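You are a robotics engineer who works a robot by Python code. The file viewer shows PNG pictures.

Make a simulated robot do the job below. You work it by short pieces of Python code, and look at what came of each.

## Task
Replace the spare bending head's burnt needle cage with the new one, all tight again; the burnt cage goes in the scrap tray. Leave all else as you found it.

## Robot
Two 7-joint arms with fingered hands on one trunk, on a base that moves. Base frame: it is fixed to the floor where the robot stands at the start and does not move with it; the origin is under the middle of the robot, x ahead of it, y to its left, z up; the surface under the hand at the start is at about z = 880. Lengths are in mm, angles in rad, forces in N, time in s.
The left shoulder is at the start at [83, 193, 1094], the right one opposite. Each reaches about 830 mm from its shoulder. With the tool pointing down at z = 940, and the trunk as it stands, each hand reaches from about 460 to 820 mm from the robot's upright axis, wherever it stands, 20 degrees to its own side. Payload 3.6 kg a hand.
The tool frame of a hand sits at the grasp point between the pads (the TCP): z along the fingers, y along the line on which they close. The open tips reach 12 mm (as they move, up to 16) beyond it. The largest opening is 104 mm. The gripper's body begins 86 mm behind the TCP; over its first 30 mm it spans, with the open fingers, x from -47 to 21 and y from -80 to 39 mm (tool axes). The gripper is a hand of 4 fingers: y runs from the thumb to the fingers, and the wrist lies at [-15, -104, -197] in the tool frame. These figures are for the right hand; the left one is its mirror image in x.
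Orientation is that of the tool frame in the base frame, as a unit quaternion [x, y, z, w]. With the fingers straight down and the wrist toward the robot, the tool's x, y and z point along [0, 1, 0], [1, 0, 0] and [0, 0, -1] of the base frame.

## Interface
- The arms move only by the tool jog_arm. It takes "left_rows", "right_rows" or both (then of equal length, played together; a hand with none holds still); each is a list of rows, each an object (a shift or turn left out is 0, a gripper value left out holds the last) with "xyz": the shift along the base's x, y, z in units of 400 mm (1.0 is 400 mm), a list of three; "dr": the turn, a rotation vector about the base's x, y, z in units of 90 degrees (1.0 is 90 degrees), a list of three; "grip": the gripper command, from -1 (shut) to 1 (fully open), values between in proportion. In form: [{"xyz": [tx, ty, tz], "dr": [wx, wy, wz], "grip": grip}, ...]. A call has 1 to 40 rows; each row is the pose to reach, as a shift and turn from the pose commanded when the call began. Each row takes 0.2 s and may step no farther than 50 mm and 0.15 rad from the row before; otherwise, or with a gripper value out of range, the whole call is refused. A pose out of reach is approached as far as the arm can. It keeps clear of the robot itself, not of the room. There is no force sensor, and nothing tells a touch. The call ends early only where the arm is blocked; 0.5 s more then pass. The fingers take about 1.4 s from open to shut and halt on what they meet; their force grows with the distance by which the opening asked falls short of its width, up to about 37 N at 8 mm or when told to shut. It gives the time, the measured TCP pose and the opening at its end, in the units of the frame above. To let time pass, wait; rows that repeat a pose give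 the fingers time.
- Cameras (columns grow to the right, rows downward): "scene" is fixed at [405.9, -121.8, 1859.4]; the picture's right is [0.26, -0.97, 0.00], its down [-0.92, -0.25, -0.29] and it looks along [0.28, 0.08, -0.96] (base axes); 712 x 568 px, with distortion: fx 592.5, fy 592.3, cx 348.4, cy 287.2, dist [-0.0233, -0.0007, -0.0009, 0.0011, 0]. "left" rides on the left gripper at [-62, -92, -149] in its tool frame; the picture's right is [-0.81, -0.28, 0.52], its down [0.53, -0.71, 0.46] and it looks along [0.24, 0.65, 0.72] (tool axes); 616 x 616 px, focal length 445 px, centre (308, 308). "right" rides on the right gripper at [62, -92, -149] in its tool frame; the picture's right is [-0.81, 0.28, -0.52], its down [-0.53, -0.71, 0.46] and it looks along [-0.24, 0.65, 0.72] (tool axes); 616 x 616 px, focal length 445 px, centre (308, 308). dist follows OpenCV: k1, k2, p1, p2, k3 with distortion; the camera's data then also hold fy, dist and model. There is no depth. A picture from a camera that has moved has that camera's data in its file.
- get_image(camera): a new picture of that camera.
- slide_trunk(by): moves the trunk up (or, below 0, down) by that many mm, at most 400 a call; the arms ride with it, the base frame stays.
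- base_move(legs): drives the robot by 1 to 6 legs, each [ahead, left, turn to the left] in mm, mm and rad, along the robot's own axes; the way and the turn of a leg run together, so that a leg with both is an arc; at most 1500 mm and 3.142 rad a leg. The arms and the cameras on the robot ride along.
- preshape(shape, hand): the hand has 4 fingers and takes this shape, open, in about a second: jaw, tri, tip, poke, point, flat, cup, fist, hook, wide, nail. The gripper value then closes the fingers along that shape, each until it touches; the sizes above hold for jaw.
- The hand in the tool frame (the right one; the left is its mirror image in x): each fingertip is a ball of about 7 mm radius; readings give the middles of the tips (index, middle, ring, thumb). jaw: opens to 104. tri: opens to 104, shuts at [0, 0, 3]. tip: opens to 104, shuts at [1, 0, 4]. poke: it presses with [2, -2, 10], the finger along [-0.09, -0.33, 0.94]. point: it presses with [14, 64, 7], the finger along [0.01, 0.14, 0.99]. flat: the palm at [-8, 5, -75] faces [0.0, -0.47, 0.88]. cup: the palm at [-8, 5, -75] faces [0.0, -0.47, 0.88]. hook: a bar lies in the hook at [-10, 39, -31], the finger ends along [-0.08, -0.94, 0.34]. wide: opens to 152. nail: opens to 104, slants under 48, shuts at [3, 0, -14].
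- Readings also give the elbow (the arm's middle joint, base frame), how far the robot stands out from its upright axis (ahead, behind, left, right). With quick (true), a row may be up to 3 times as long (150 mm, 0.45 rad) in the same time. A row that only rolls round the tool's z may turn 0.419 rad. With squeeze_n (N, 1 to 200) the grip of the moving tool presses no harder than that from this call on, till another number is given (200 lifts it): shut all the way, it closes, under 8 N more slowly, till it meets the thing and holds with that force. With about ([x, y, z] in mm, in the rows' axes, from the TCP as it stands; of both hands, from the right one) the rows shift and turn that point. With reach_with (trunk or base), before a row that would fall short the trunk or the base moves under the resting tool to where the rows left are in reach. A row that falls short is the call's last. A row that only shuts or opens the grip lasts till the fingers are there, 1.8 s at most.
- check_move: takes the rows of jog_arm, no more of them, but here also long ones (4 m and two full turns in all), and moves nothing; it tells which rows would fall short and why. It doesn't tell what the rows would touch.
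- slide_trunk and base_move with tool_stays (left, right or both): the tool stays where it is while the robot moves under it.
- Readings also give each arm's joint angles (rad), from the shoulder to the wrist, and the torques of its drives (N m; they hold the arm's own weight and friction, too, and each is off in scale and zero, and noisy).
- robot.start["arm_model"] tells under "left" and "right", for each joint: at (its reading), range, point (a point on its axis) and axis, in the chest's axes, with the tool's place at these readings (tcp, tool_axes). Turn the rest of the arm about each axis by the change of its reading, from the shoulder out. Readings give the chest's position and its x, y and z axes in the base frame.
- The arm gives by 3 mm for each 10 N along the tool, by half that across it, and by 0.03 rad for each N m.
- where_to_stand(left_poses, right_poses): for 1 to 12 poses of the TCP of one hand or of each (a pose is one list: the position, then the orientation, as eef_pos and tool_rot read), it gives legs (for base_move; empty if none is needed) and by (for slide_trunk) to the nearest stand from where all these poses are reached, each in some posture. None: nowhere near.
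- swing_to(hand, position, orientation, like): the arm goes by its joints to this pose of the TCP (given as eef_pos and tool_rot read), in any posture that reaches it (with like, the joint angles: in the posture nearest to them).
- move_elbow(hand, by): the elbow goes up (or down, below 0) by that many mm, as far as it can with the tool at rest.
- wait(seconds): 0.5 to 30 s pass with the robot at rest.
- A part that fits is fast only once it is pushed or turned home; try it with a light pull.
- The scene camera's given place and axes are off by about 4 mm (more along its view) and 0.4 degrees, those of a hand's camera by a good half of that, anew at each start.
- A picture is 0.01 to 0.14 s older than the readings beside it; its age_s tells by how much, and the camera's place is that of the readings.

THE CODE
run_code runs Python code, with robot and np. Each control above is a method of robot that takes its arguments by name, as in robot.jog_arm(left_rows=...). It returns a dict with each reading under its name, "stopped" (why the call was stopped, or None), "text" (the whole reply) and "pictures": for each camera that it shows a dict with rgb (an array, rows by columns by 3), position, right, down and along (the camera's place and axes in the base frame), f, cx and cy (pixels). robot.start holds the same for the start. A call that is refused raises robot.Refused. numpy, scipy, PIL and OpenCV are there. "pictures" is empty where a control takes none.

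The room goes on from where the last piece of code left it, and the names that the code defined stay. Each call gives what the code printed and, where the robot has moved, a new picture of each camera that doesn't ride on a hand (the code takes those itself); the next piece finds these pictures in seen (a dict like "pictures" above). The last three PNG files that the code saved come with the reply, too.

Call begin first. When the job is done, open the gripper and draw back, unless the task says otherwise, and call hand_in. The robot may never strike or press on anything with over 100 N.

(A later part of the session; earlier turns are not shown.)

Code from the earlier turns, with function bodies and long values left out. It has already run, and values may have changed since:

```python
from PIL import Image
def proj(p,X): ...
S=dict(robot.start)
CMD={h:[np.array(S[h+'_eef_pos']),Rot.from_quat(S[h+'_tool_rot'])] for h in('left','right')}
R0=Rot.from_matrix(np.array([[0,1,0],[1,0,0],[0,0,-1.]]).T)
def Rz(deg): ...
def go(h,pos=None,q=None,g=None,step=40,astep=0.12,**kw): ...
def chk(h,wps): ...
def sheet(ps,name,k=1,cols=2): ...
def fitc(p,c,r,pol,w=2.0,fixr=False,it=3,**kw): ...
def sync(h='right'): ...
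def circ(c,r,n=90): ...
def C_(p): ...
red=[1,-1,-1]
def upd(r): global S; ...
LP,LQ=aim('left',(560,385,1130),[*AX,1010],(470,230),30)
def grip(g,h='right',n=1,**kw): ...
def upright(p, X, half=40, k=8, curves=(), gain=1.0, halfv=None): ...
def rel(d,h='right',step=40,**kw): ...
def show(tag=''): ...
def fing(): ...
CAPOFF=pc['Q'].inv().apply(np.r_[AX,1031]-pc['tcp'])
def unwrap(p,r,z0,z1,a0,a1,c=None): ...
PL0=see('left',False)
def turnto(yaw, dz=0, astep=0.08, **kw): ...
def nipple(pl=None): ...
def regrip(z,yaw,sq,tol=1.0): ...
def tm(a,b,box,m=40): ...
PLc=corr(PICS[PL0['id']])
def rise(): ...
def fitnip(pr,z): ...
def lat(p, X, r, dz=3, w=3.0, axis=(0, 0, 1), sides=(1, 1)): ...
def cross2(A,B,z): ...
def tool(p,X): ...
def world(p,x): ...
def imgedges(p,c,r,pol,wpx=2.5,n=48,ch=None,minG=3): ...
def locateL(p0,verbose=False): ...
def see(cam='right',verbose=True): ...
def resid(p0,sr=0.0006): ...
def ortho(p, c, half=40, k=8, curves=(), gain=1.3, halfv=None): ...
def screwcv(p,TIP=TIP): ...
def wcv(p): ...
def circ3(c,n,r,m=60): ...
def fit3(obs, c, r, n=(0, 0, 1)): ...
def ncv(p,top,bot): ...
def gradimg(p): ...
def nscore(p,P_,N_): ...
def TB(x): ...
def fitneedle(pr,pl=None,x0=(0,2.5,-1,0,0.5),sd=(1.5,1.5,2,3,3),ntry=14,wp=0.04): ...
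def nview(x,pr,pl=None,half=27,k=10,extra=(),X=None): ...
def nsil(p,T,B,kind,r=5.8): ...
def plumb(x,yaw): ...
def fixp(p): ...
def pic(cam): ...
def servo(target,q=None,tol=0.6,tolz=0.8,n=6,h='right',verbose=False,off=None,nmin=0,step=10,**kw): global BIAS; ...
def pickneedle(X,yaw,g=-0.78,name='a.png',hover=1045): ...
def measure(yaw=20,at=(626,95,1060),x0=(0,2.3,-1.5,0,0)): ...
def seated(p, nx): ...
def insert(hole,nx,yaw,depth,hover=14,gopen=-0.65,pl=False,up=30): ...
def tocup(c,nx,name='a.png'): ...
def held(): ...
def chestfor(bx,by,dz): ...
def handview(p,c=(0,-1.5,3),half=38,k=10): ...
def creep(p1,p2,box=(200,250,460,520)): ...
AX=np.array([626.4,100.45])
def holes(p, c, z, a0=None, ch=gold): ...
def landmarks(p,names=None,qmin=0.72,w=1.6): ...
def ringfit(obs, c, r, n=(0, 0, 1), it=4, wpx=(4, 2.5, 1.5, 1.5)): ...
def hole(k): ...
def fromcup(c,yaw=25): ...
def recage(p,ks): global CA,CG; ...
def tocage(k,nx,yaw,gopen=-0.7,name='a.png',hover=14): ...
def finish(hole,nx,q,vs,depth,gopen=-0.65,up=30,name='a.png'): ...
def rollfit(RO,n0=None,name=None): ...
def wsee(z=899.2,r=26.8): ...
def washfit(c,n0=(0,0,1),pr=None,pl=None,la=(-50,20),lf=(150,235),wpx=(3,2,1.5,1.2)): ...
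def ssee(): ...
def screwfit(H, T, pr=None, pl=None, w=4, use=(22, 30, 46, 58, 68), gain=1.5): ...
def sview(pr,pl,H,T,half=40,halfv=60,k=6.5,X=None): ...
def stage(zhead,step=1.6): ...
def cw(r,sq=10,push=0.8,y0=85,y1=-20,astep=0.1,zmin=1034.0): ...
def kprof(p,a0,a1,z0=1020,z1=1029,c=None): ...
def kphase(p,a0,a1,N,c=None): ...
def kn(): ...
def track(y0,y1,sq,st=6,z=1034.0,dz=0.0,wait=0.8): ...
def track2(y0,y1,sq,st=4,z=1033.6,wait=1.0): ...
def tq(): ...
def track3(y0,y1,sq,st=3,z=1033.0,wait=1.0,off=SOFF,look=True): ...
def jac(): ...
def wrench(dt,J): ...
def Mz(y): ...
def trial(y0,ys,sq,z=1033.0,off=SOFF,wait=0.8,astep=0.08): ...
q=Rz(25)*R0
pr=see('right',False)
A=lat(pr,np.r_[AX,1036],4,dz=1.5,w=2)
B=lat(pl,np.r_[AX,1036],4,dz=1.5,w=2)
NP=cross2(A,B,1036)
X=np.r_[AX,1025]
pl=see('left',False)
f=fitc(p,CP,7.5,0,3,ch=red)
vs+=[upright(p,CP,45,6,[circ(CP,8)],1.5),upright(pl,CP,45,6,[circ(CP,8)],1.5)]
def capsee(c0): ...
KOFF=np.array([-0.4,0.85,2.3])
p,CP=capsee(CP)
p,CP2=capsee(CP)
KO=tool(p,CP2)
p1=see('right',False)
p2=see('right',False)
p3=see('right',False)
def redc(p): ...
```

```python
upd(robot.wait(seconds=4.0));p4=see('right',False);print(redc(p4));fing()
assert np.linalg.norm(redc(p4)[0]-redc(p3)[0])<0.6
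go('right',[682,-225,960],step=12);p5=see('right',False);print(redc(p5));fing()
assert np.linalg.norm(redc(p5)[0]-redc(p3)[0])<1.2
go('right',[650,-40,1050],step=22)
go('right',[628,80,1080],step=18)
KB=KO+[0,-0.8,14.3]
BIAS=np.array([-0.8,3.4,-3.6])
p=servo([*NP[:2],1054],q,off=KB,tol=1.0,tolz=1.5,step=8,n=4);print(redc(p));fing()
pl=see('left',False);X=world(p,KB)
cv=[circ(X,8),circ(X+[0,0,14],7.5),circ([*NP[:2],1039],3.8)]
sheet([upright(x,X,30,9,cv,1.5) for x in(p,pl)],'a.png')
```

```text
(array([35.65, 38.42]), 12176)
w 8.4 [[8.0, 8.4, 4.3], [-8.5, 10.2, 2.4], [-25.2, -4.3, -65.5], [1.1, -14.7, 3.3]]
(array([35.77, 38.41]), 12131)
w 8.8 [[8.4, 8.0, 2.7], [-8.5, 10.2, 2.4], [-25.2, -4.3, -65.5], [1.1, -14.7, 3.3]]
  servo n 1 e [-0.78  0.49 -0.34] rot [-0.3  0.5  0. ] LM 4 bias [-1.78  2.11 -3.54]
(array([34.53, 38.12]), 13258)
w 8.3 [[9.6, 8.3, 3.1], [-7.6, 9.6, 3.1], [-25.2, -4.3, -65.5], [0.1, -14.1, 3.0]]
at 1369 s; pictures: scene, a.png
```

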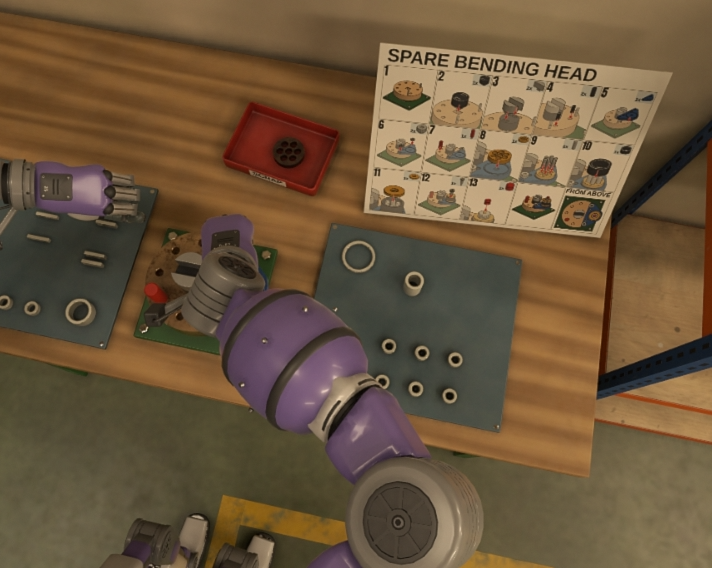

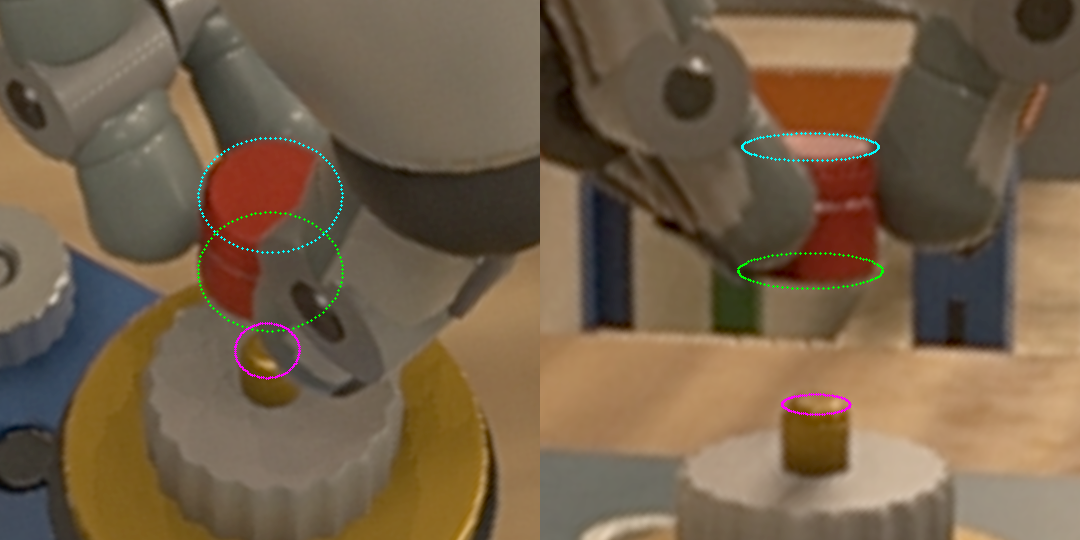

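```python
NP=np.array([626.15,100.8,1036])
def capfit(p,pl,KB):
    X=world(p,KB)
    c,nn,cv=ringfit([(p,0.5,7.6,(-200,-100),red),(p,13.5,7.8,(-75,-20),red),(pl,13.5,7.8,(0,70),red),(pl,7,7.9,(80,100),red),(pl,0.3,7.4,(140,200),None)],X+[0,0,14.4],8,wpx=(2,1.5,1.2,1.2))
    return c,nn,cv
c,nn,cv=capfit(p,pl,KB);print(tool(p,c),tool(p,c-14*nn),KB)
vs=[upright(x,c-[0,0,12],30,9,cv_,1.5) for x,cv_ in zip((p,pl),cv)]
KB=KB+[0.1,0.3,-0.6]
p=servo([*NP[:2],1042.5],q,off=KB,tol=0.45,tolz=0.9,step=3,n=5);print(redc(p));fing()
pl=see('left',False);X=world(p,KB)
cv=[circ(X,7.9),circ(X+[0,0,14],7.5),circ([*NP[:2],1031],4)]
sheet(vs+[upright(x,X,30,9,cv,1.5) for x in(p,pl)],'a.png')
```

```text
ringfit [ 626.21  100.53 1068.53] tilt [-4.14 -0.31] inl 0.98 202
[-0.3  -1.16  1.92] [-0.67 -0.34 15.89] [-0.46 -0.69 16.12]
  servo n 0 e [-0.15 -0.32 -0.15] rot [-0.2  0.4 -0.1] LM 4 bias [-1.68  2.34 -3.43]
(array([35.34, 38.47]), 12364)
w 7.6 [[9.3, 9.1, 4.2], [-8.0, 10.1, 3.7], [-25.2, -4.3, -65.5], [0.1, -14.1, 3.0]]
at 1370 s; pictures: scene, a.png
```

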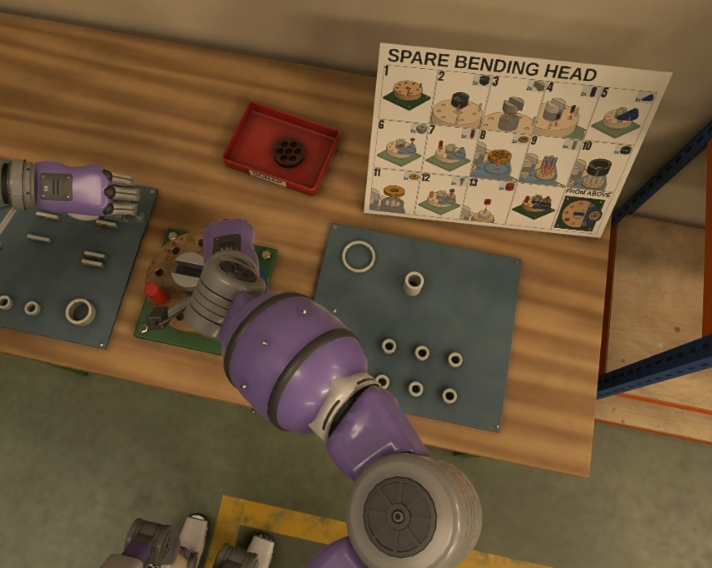

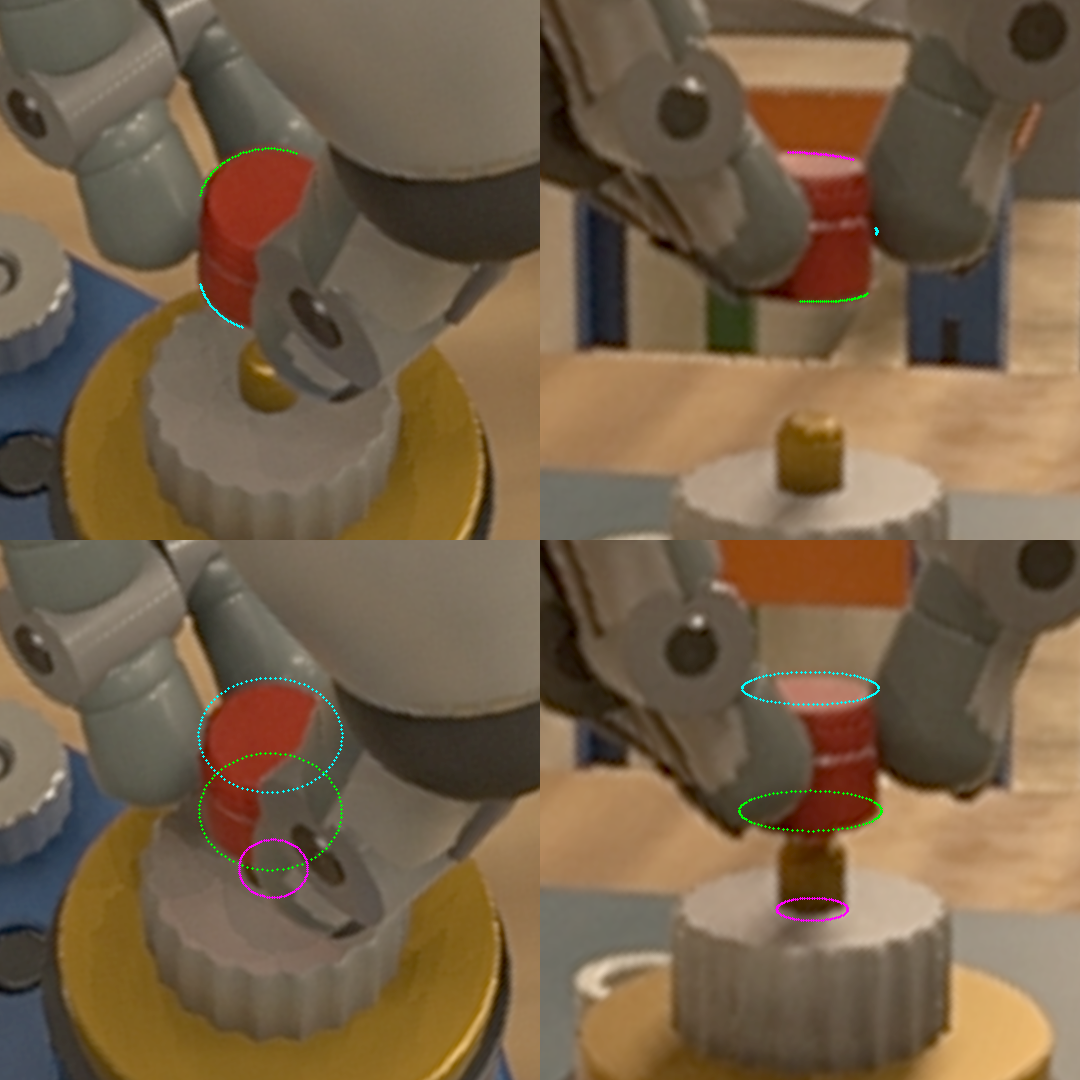

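```python
def capview():
    p=see('right',False);pl=see('left',False);X=np.r_[NP[:2],1040];print('tcp',p['tcp'],'cmd',CMD['right'][0],'bottom',world(p,KB),redc(p));fing()
    cv=[circ([*NP[:2],1031],7.9,40),circ([*NP[:2],1045],7.3,40)]
    return [upright(x,X,30,9,cv,1.5) for x in(p,pl)]
rel([0,-0.2,-5.5],step=1.0);v1=capview()
rel([0,0,-5.5],step=1.0);v2=capview()
sheet(v1+v2,'a.png')
```

```text
tcp [ 626.57  101.39 1051.67] cmd [ 628.13   98.98 1056.06] bottom [ 626.5   100.95 1036.15] (array([35.24, 38.62]), 12584)
w 7.8 [[9.3, 8.3, 4.4], [-8.0, 10.1, 3.7], [-25.2, -4.3, -65.5], [0.1, -14.1, 3.0]]
tcp [ 626.35  100.64 1047.87] cmd [ 628.13   98.98 1050.56] bottom [ 626.29  100.21 1032.35] (array([34.95, 38.41]), 12470)
w 8.3 [[9.0, 8.6, 3.8], [-8.0, 10.1, 3.7], [-25.2, -4.3, -65.5], [1.4, -13.0, 3.0]]
at 1373 s; pictures: scene, a.png
```

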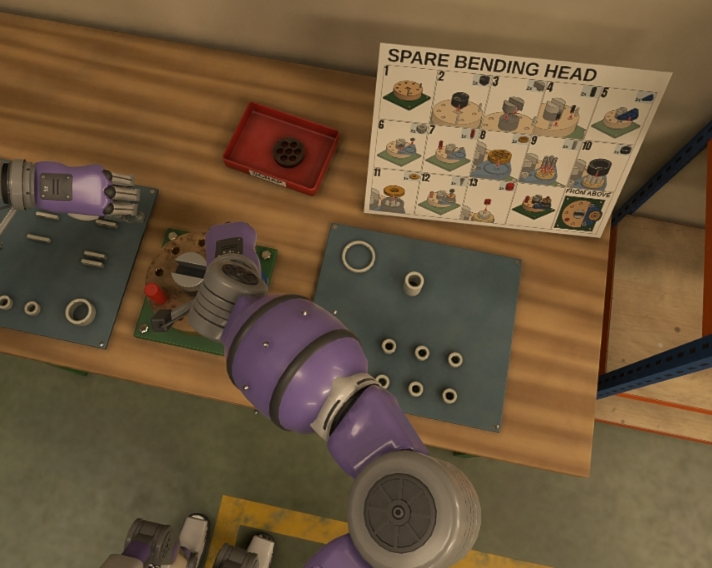

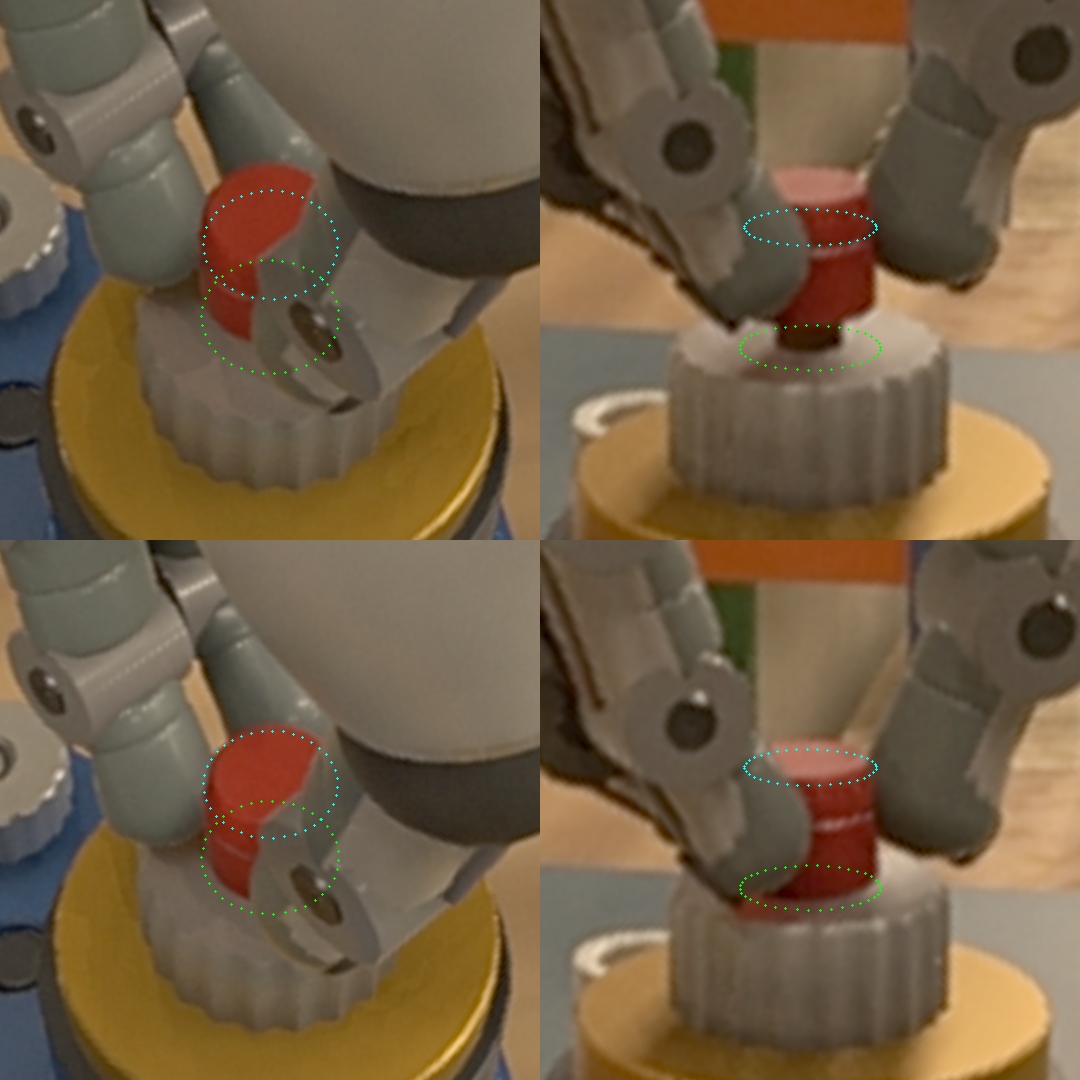

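```python
rel([0,0,-3.0],step=1.0);v1=capview()
grip(-0.4);upd(robot.wait(seconds=0.5))
rel([0,0,22],step=5)
v2=capview()
sheet(v1+v2,'a.png')
```

```text
tcp [ 627.02  101.59 1046.3 ] cmd [ 628.13   98.98 1047.56] bottom [ 626.98  101.16 1030.78] (array([35.61, 38.04]), 12057)
w 8.2 [[8.6, 6.7, 3.7], [-9.5, 9.5, 2.4], [-25.2, -4.3, -65.5], [0.6, -13.8, 3.4]]
tcp [ 626.82  101.43 1065.64] cmd [ 628.13   98.98 1069.56] bottom [ 626.73  100.98 1050.13] (array([37.79, 50.1 ]), 17941)
w 31.9 [[9.0, 22.5, 3.6], [-8.9, 23.4, 4.3], [-24.5, -6.8, -54.8], [0.1, -23.7, 3.2]]
at 1377 s; pictures: scene, a.png
```

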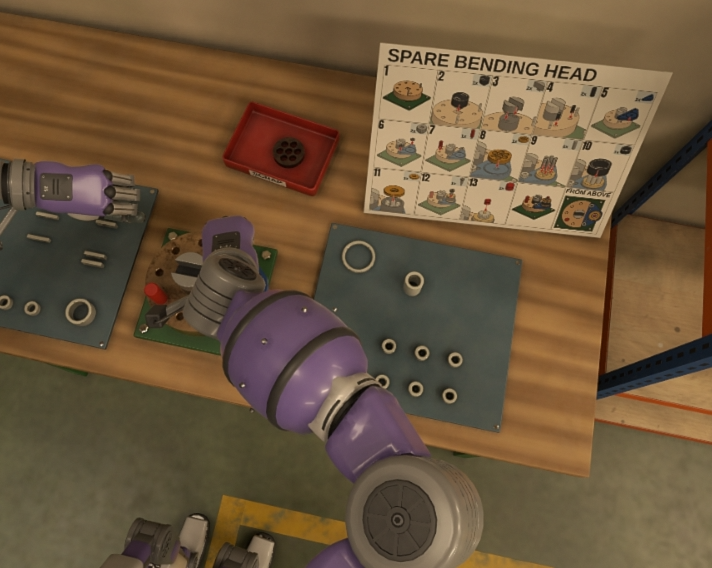

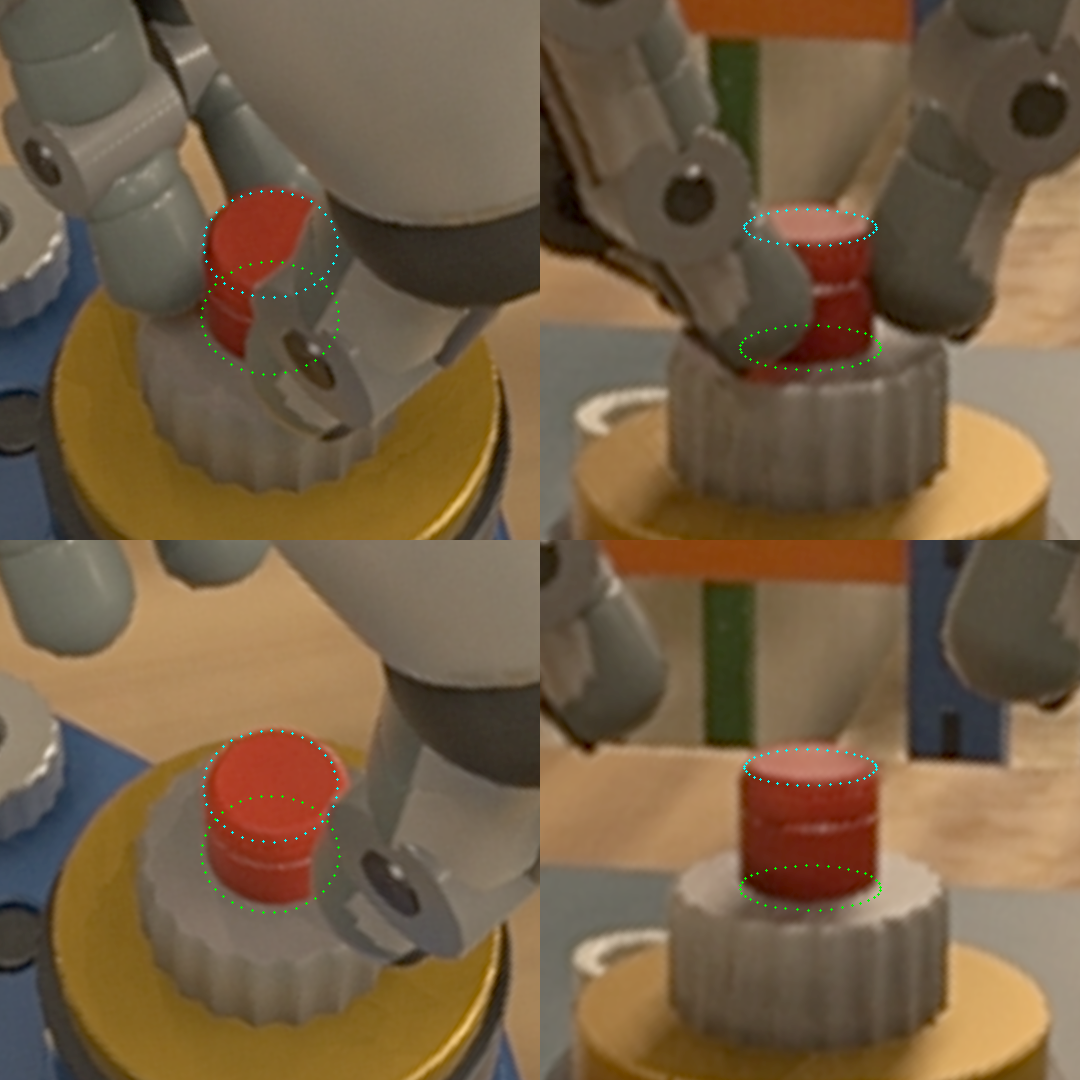

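```python
PB=see('left',False);VB=upright(PB,np.r_[NP[:2],1035],30,10)
rel([0,0,35],step=10)
upd(robot.preshape(shape='poke',hand='right'));sync('right');fing();print(CMD['right'])
PK=np.array([2,-2,12.5])
p=servo([*NP[:2],1056],q,off=PK,tol=0.9,tolz=1.5,step=8,n=4);fing()
pl=see('left',False);X=world(p,PK)
cv=[[X],circ([*NP[:2],1045],7.3,40)]
sheet([upright(x,np.r_[NP[:2],1055],45,6,cv,1.5) for x in(p,pl)],'a.png')
```

```text
w 0.0 [[1.9, 4.4, 3.8], [-9.0, -4.2, -42.1], [-24.5, -6.4, -48.9], [10.8, 0.8, -38.3]]
[array([ 627.4,  100.3, 1101.1]), Rotation.from_matrix(array([[-0.43,  0.91,  0.01],
                            [ 0.91,  0.43,  0.  ],
                            [ 0.  ,  0.01, -1.  ]]))]
  servo n 1 e [-0.09  0.01  0.07] rot [-0.2 -0.  -0.2] LM 4 bias [ 0.01  1.68 -0.35]
w 0.0 [[1.4, 0.3, 2.6], [-9.2, -4.4, -46.6], [-25.8, -6.9, -55.3], [6.8, -2.0, -41.3]]
at 1382 s; pictures: scene, a.png
```

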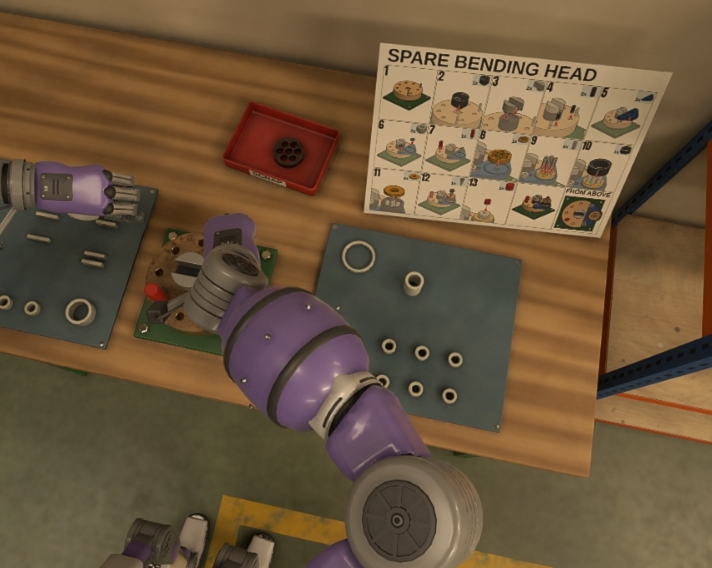

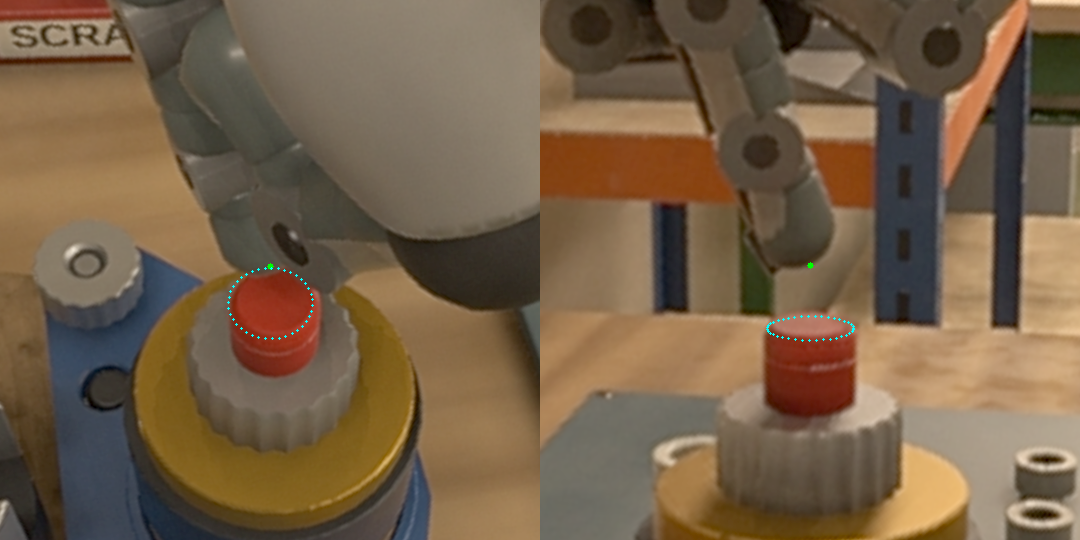

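```python
PK=np.array([1.5,1.8,12.8])
p=servo([*NP[:2],1048],q,off=PK,tol=0.9,tolz=1.0,step=4,n=4)
z0=world(p,PK)[2]
def capz():
    pl=see('left',False);v=upright(pl,np.r_[NP[:2],1035],30,10)
    u=proj(VB,np.r_[NP[:2],1036]).astype(int);a,m1=tm(VB['rgb'],v['rgb'],(u[0]-95,u[1]-25,u[0]+95,u[1]+50),m=30)
    u=proj(VB,np.r_[NP[:2],1018]).astype(int);b,m2=tm(VB['rgb'],v['rgb'],(u[0]-190,u[1]-50,u[0]+190,u[1]+90),m=30)
    print('cap shift',(a-b)/10,round(m1,2),round(m2,2));return v
rel([0,0,1045.3-5.5-z0],step=1.0);upd(robot.wait(seconds=0.5));p=see('right',False);print(world(p,PK),CMD['right'][0]);fing();v1=capz()
rel([0,0,14],step=3);v2=capz()
sheet([VB,v1,v2],'a.png',cols=3)
```

```text
servo n 1 e [ 0.29 -0.6  -0.31] rot [-0.1 -0.1 -0.1] LM 4 bias [-0.74  1.25 -0.14]
[ 626.63  101.89 1045.76] [ 625.69   97.58 1052.57]
w 0.0 [[3.3, -1.1, 2.7], [-9.2, -4.4, -46.6], [-25.8, -6.9, -55.3], [5.5, -3.7, -40.9]]
cap shift [0.  0.1] 0.99 1.0
cap shift [0. 0.] 0.99 1.0
at 1388 s; pictures: scene, a.png
```

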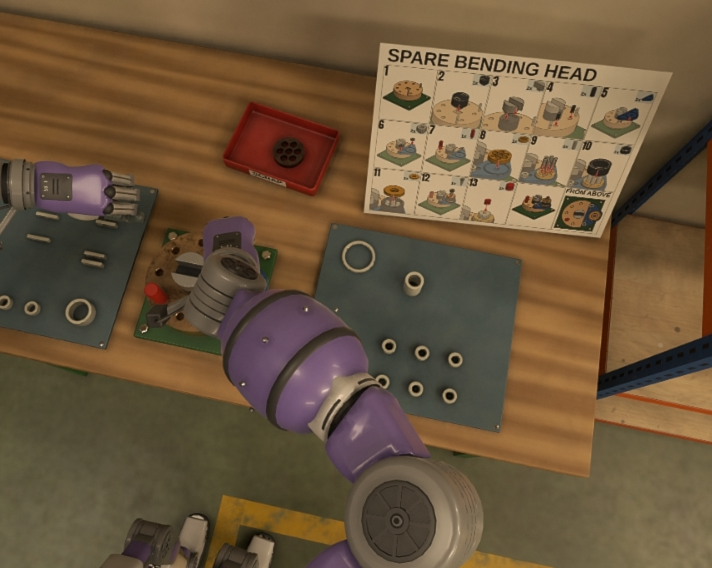

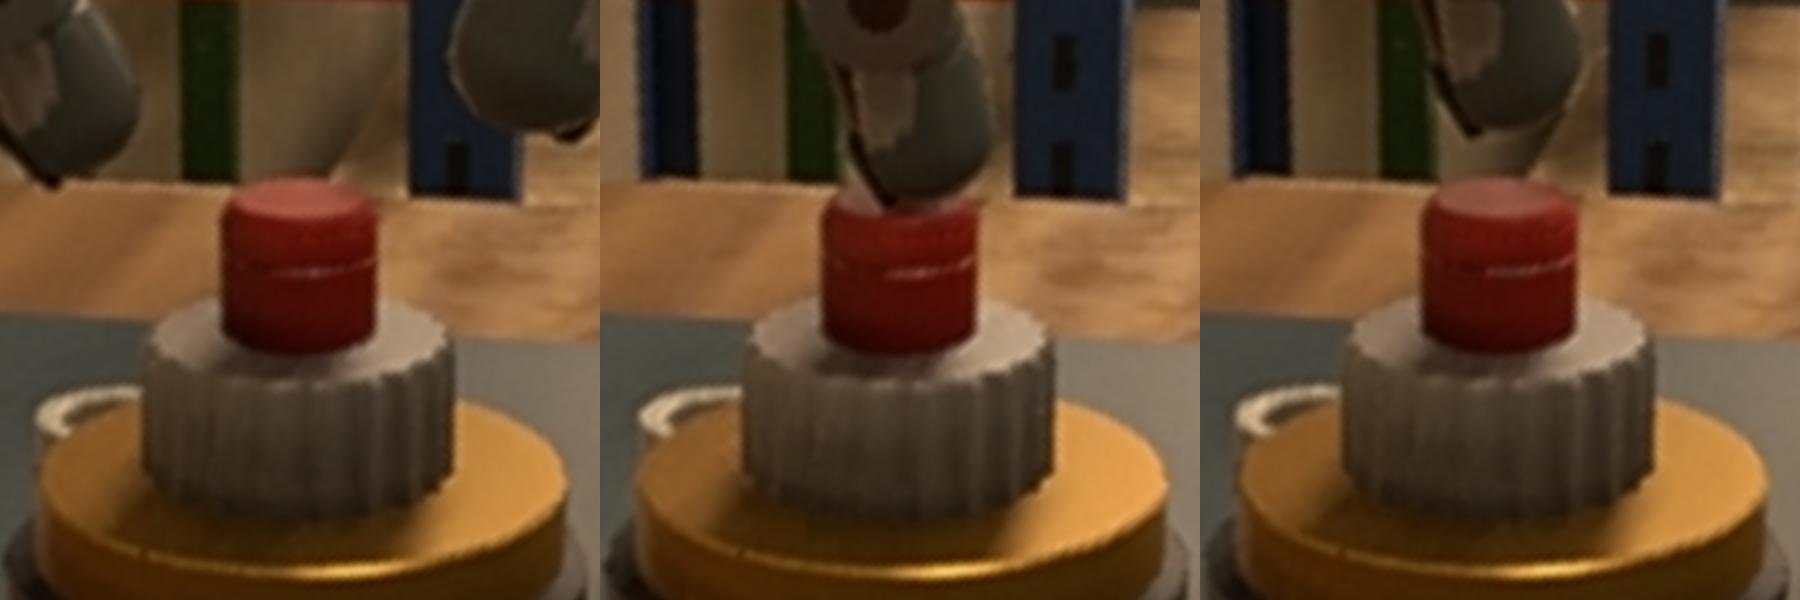

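```python
rel([0,0,45],step=12)
go('right',[560,10,1120],Rz(25)*R0,step=25)
upd(robot.preshape(shape='jaw',hand='right'));sync('right');grip(1.0)
pr=see('right',True);pl=see('left',False)
X=np.r_[AX[0],AX[1]+15,995]
sheet([upright(pr,X,90,3.6,[],1.4),upright(pl,X,90,3.6,[],1.4)],'a.png')
print(S['left_eef_pos'],S['left_tool_rot'],S['left_shape'],robot.start['left_eef_pos'],robot.start['right_eef_pos'],LP)
pics=[(k,v.get('cam')) for k,v in globals().items() if isinstance(v,dict) and 'rgb' in v];print(pics)
```

```text
loc right ['nutA', 'nutB', 'dowA', 'c0'] dp [-0.03  0.4  -0.46] tcp [ 559.72    9.94 1119.53] res 0.28
[678.7, 255.6, 1077.3] [0.947, 0.058, 0.211, 0.234] fist [487.1, 240.7, 1141.9] [441.6, -161.2, 1192.1] [ 678.49  254.05 1076.52]
[('p', 'right'), ('l', None), ('rr', None), ('sc0', None), ('l0', None), ('v', None), ('pl', 'left'), ('pr', 'right'), ('pc', 'right'), ('PL0', 'left'), ('v0', None), ('PLc', 'left'), ('REF', None), ('pg', 'right'), ('p0', 'right'), ('PLR', 'left'), ('old', 'right'), ('new', 'right'), ('mid_', 'right'), ('U0', None), ('U1', None), ('pp', 'right'), ('pa', 'right'), ('pb', 'right'), ('pc_', 'right'), ('p1', 'right'), ('p2', 'right'), ('po', 'left'), ('p3', 'right'), ('p4', 'right'), ('pl2', 'left'), ('v2', None), ('p5', 'right'), ('v1', None), ('PB', 'left'), ('VB', None)]
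at 1392 s; pictures: scene, a.png
```

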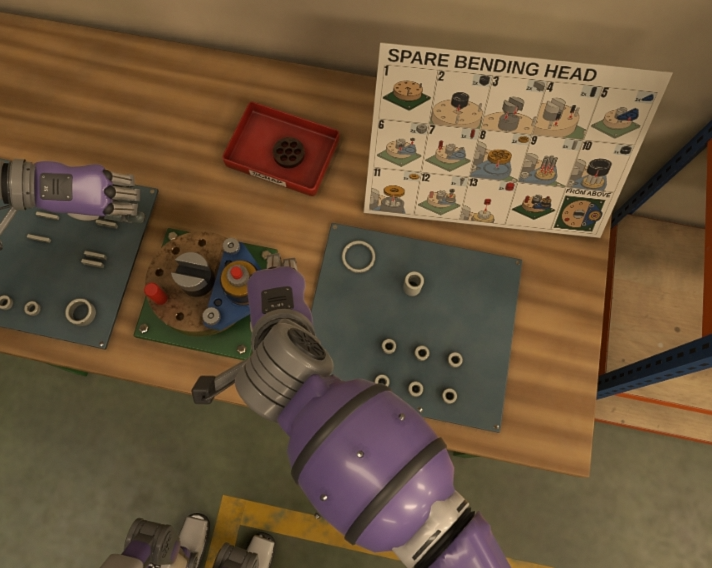

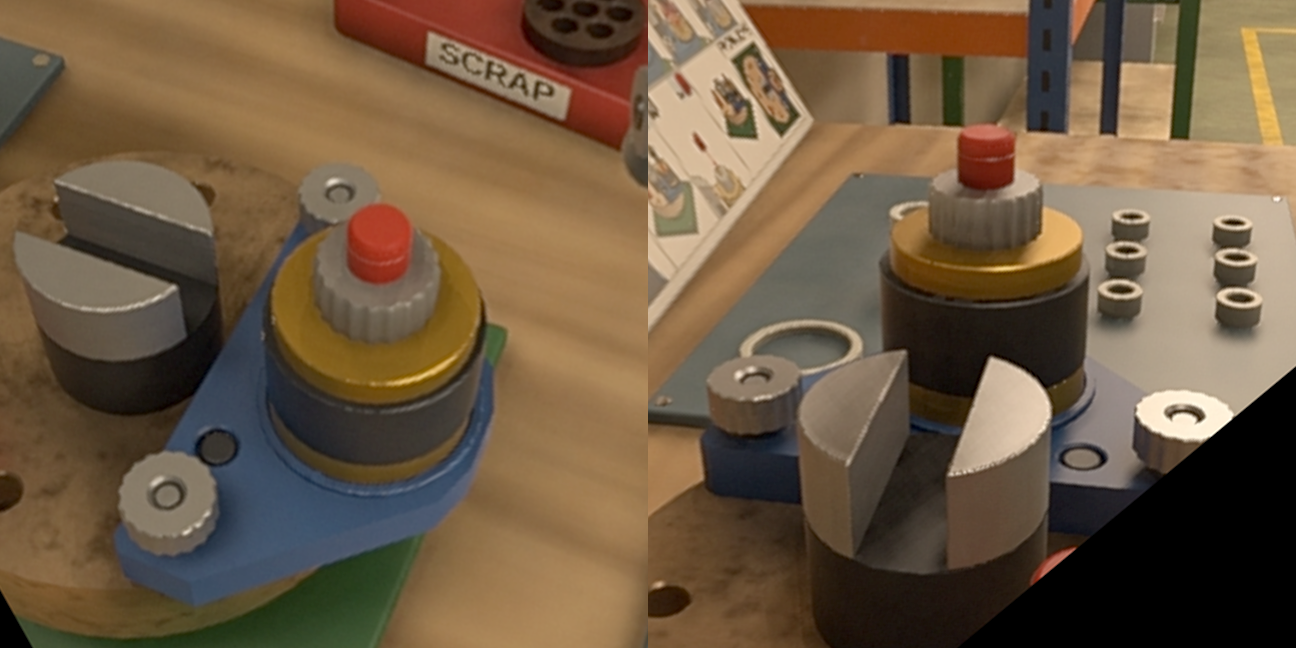

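```python
X=np.r_[AX[0],AX[1]+15,1005]
vs=[]
for P_ in (PL0,PLc,pl):
    try: vs.append(upright(P_,X,85,5,[],1.4,halfv=50))
    except Exception as e: print(e)
im=np.vstack([v['rgb'] for v in vs]);Image.fromarray(im).save('a.png')
```

```text
at 1392 s; pictures: a.png
```

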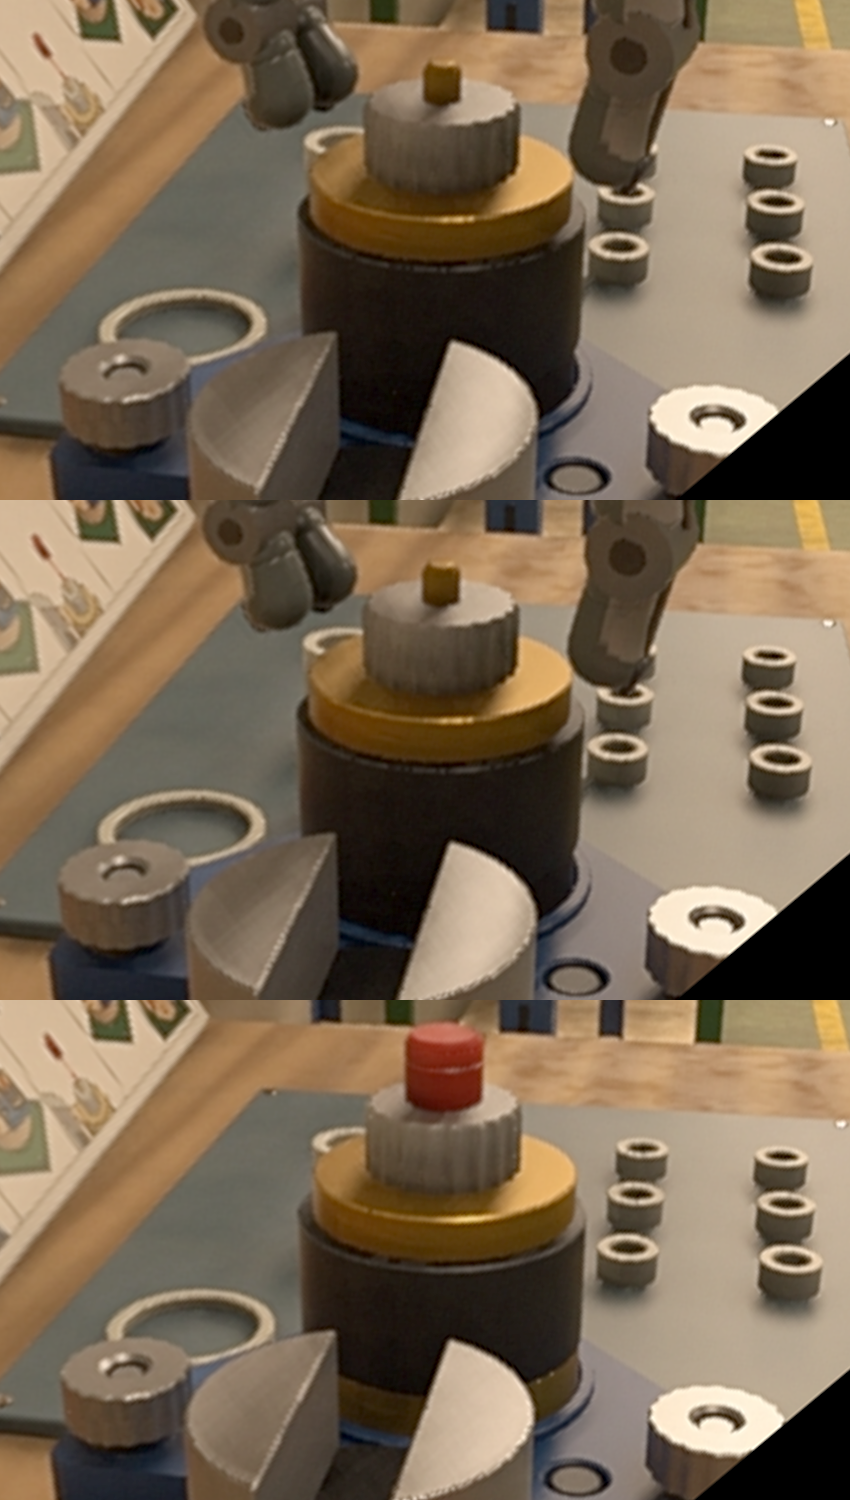

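```python
sync('left');lq=CMD['left'][1];print(CMD['left'][0])
print(chk('left',[([660,290,1170],lq),([570,330,1200],lq)]))
print(chk('right',[([500,-100,1170],Rz(25)*R0),([470,-170,1180],Rz(25)*R0)]))
```

```text
[ 678.7  255.6 1077.3]
every row is in reach
left fingertips at the last pose, as now bent (base frame): [[540.0, 357.0, 1241.0], [555.0, 362.0, 1246.0], [567.0, 369.0, 1254.0], [545.0, 317.0, 1216.0]]
every row is in reach
right fingertips at the last pose, as now bent (base frame): [[519.0, -139.0, 1177.0], [528.0, -153.0, 1176.0], [536.0, -168.0, 1179.0], [416.0, -193.0, 1178.0]]
at 1392 s; pictures: scene
```

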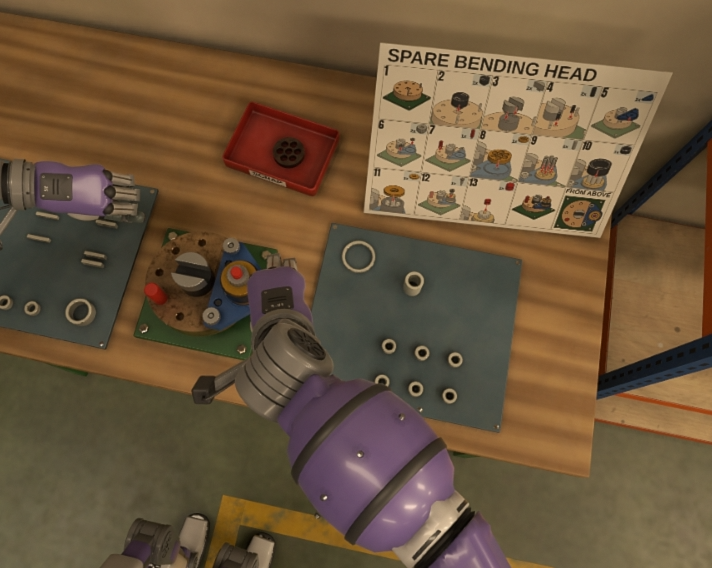

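```python
go('right',[500,-100,1170],Rz(25)*R0,step=30);go('right',[470,-170,1180],step=30)
go('left',[660,290,1170],lq,step=25);go('left',[570,330,1200],lq,step=25)
upd(robot.preshape(shape='jaw',hand='left'));upd(robot.wait(seconds=2))
print(S['left_eef_pos'],S['left_width'],S['right_eef_pos'],S['right_width'],S['stopped'])
a=robot.start['pictures']['scene']['rgb'];b=robot.get_image(camera='scene')['pictures']['scene']['rgb']
im=np.vstack([a[60:470,:640],b[60:470,:640]]);Image.fromarray(im).resize((1088,1394),Image.BICUBIC).save('a.png')
```

```text
[571.0, 330.1, 1198.6] 98.9 [469.5, -166.9, 1179.7] 103.2 None
at 1400 s; pictures: scene, a.png
```

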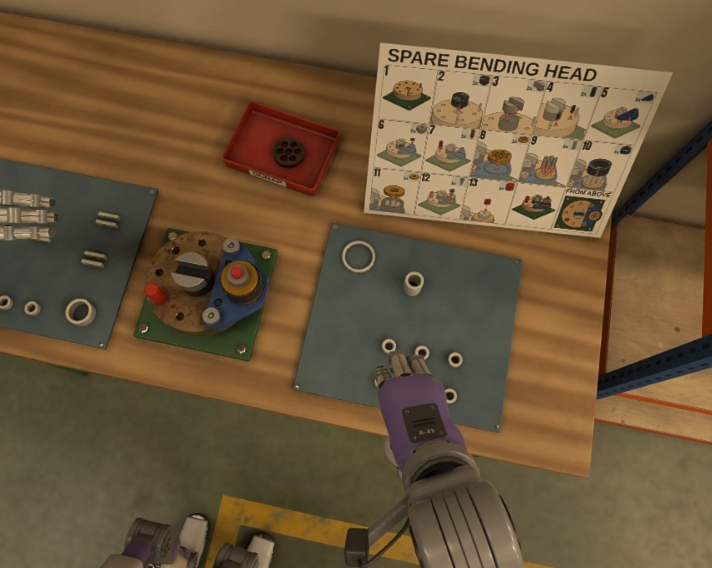

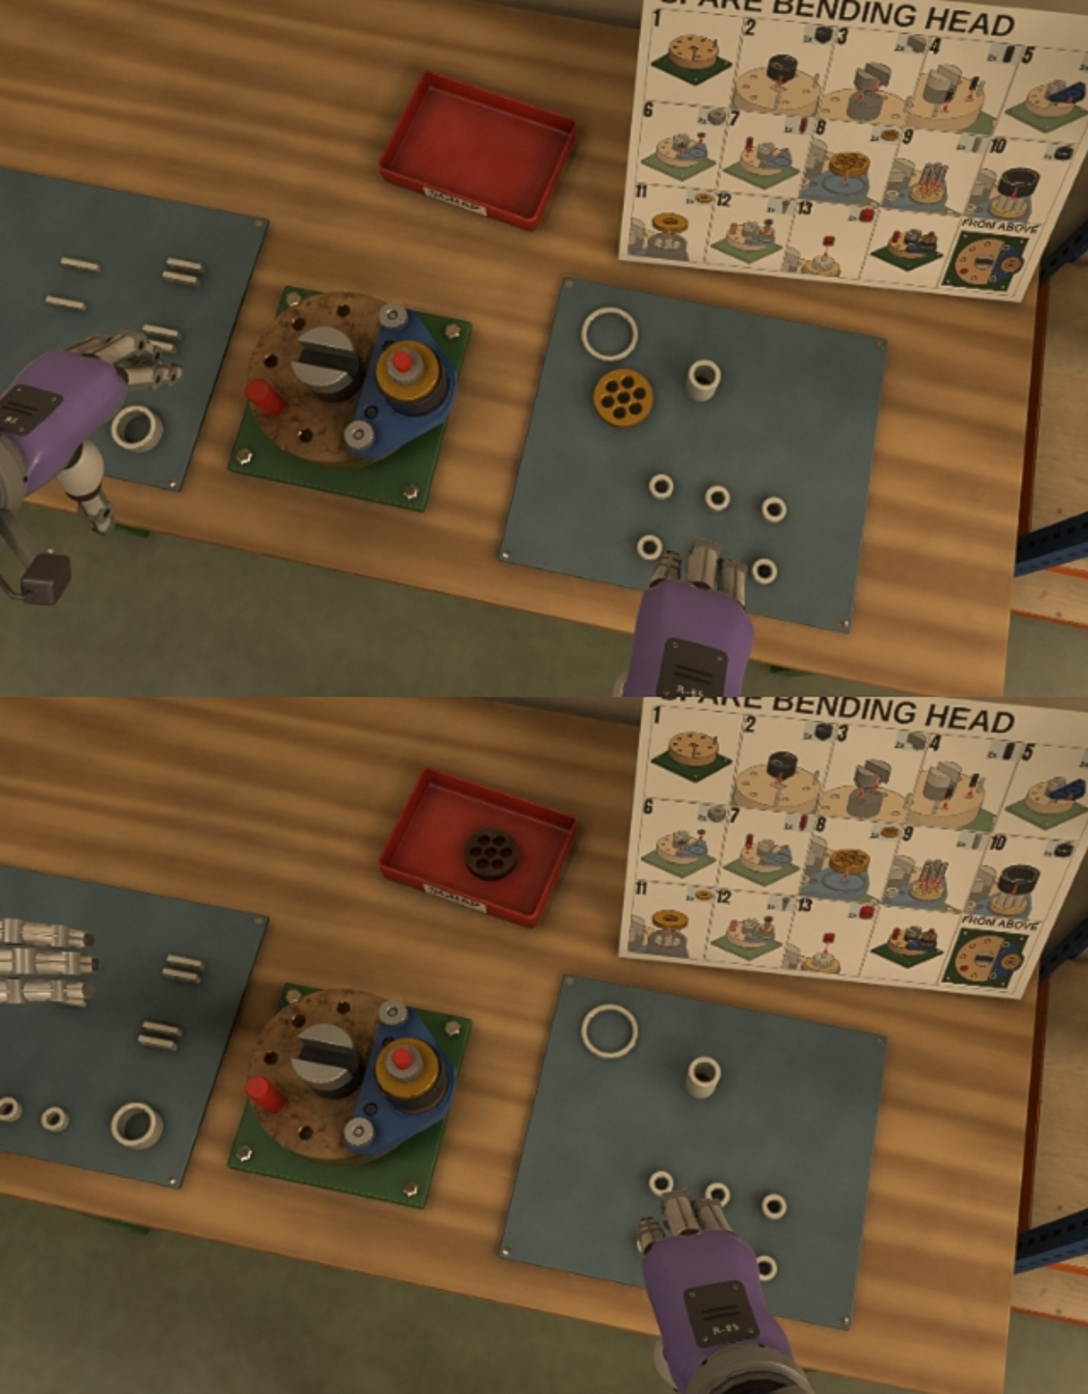

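Request:
hand_in()

```text
Handed in.
```

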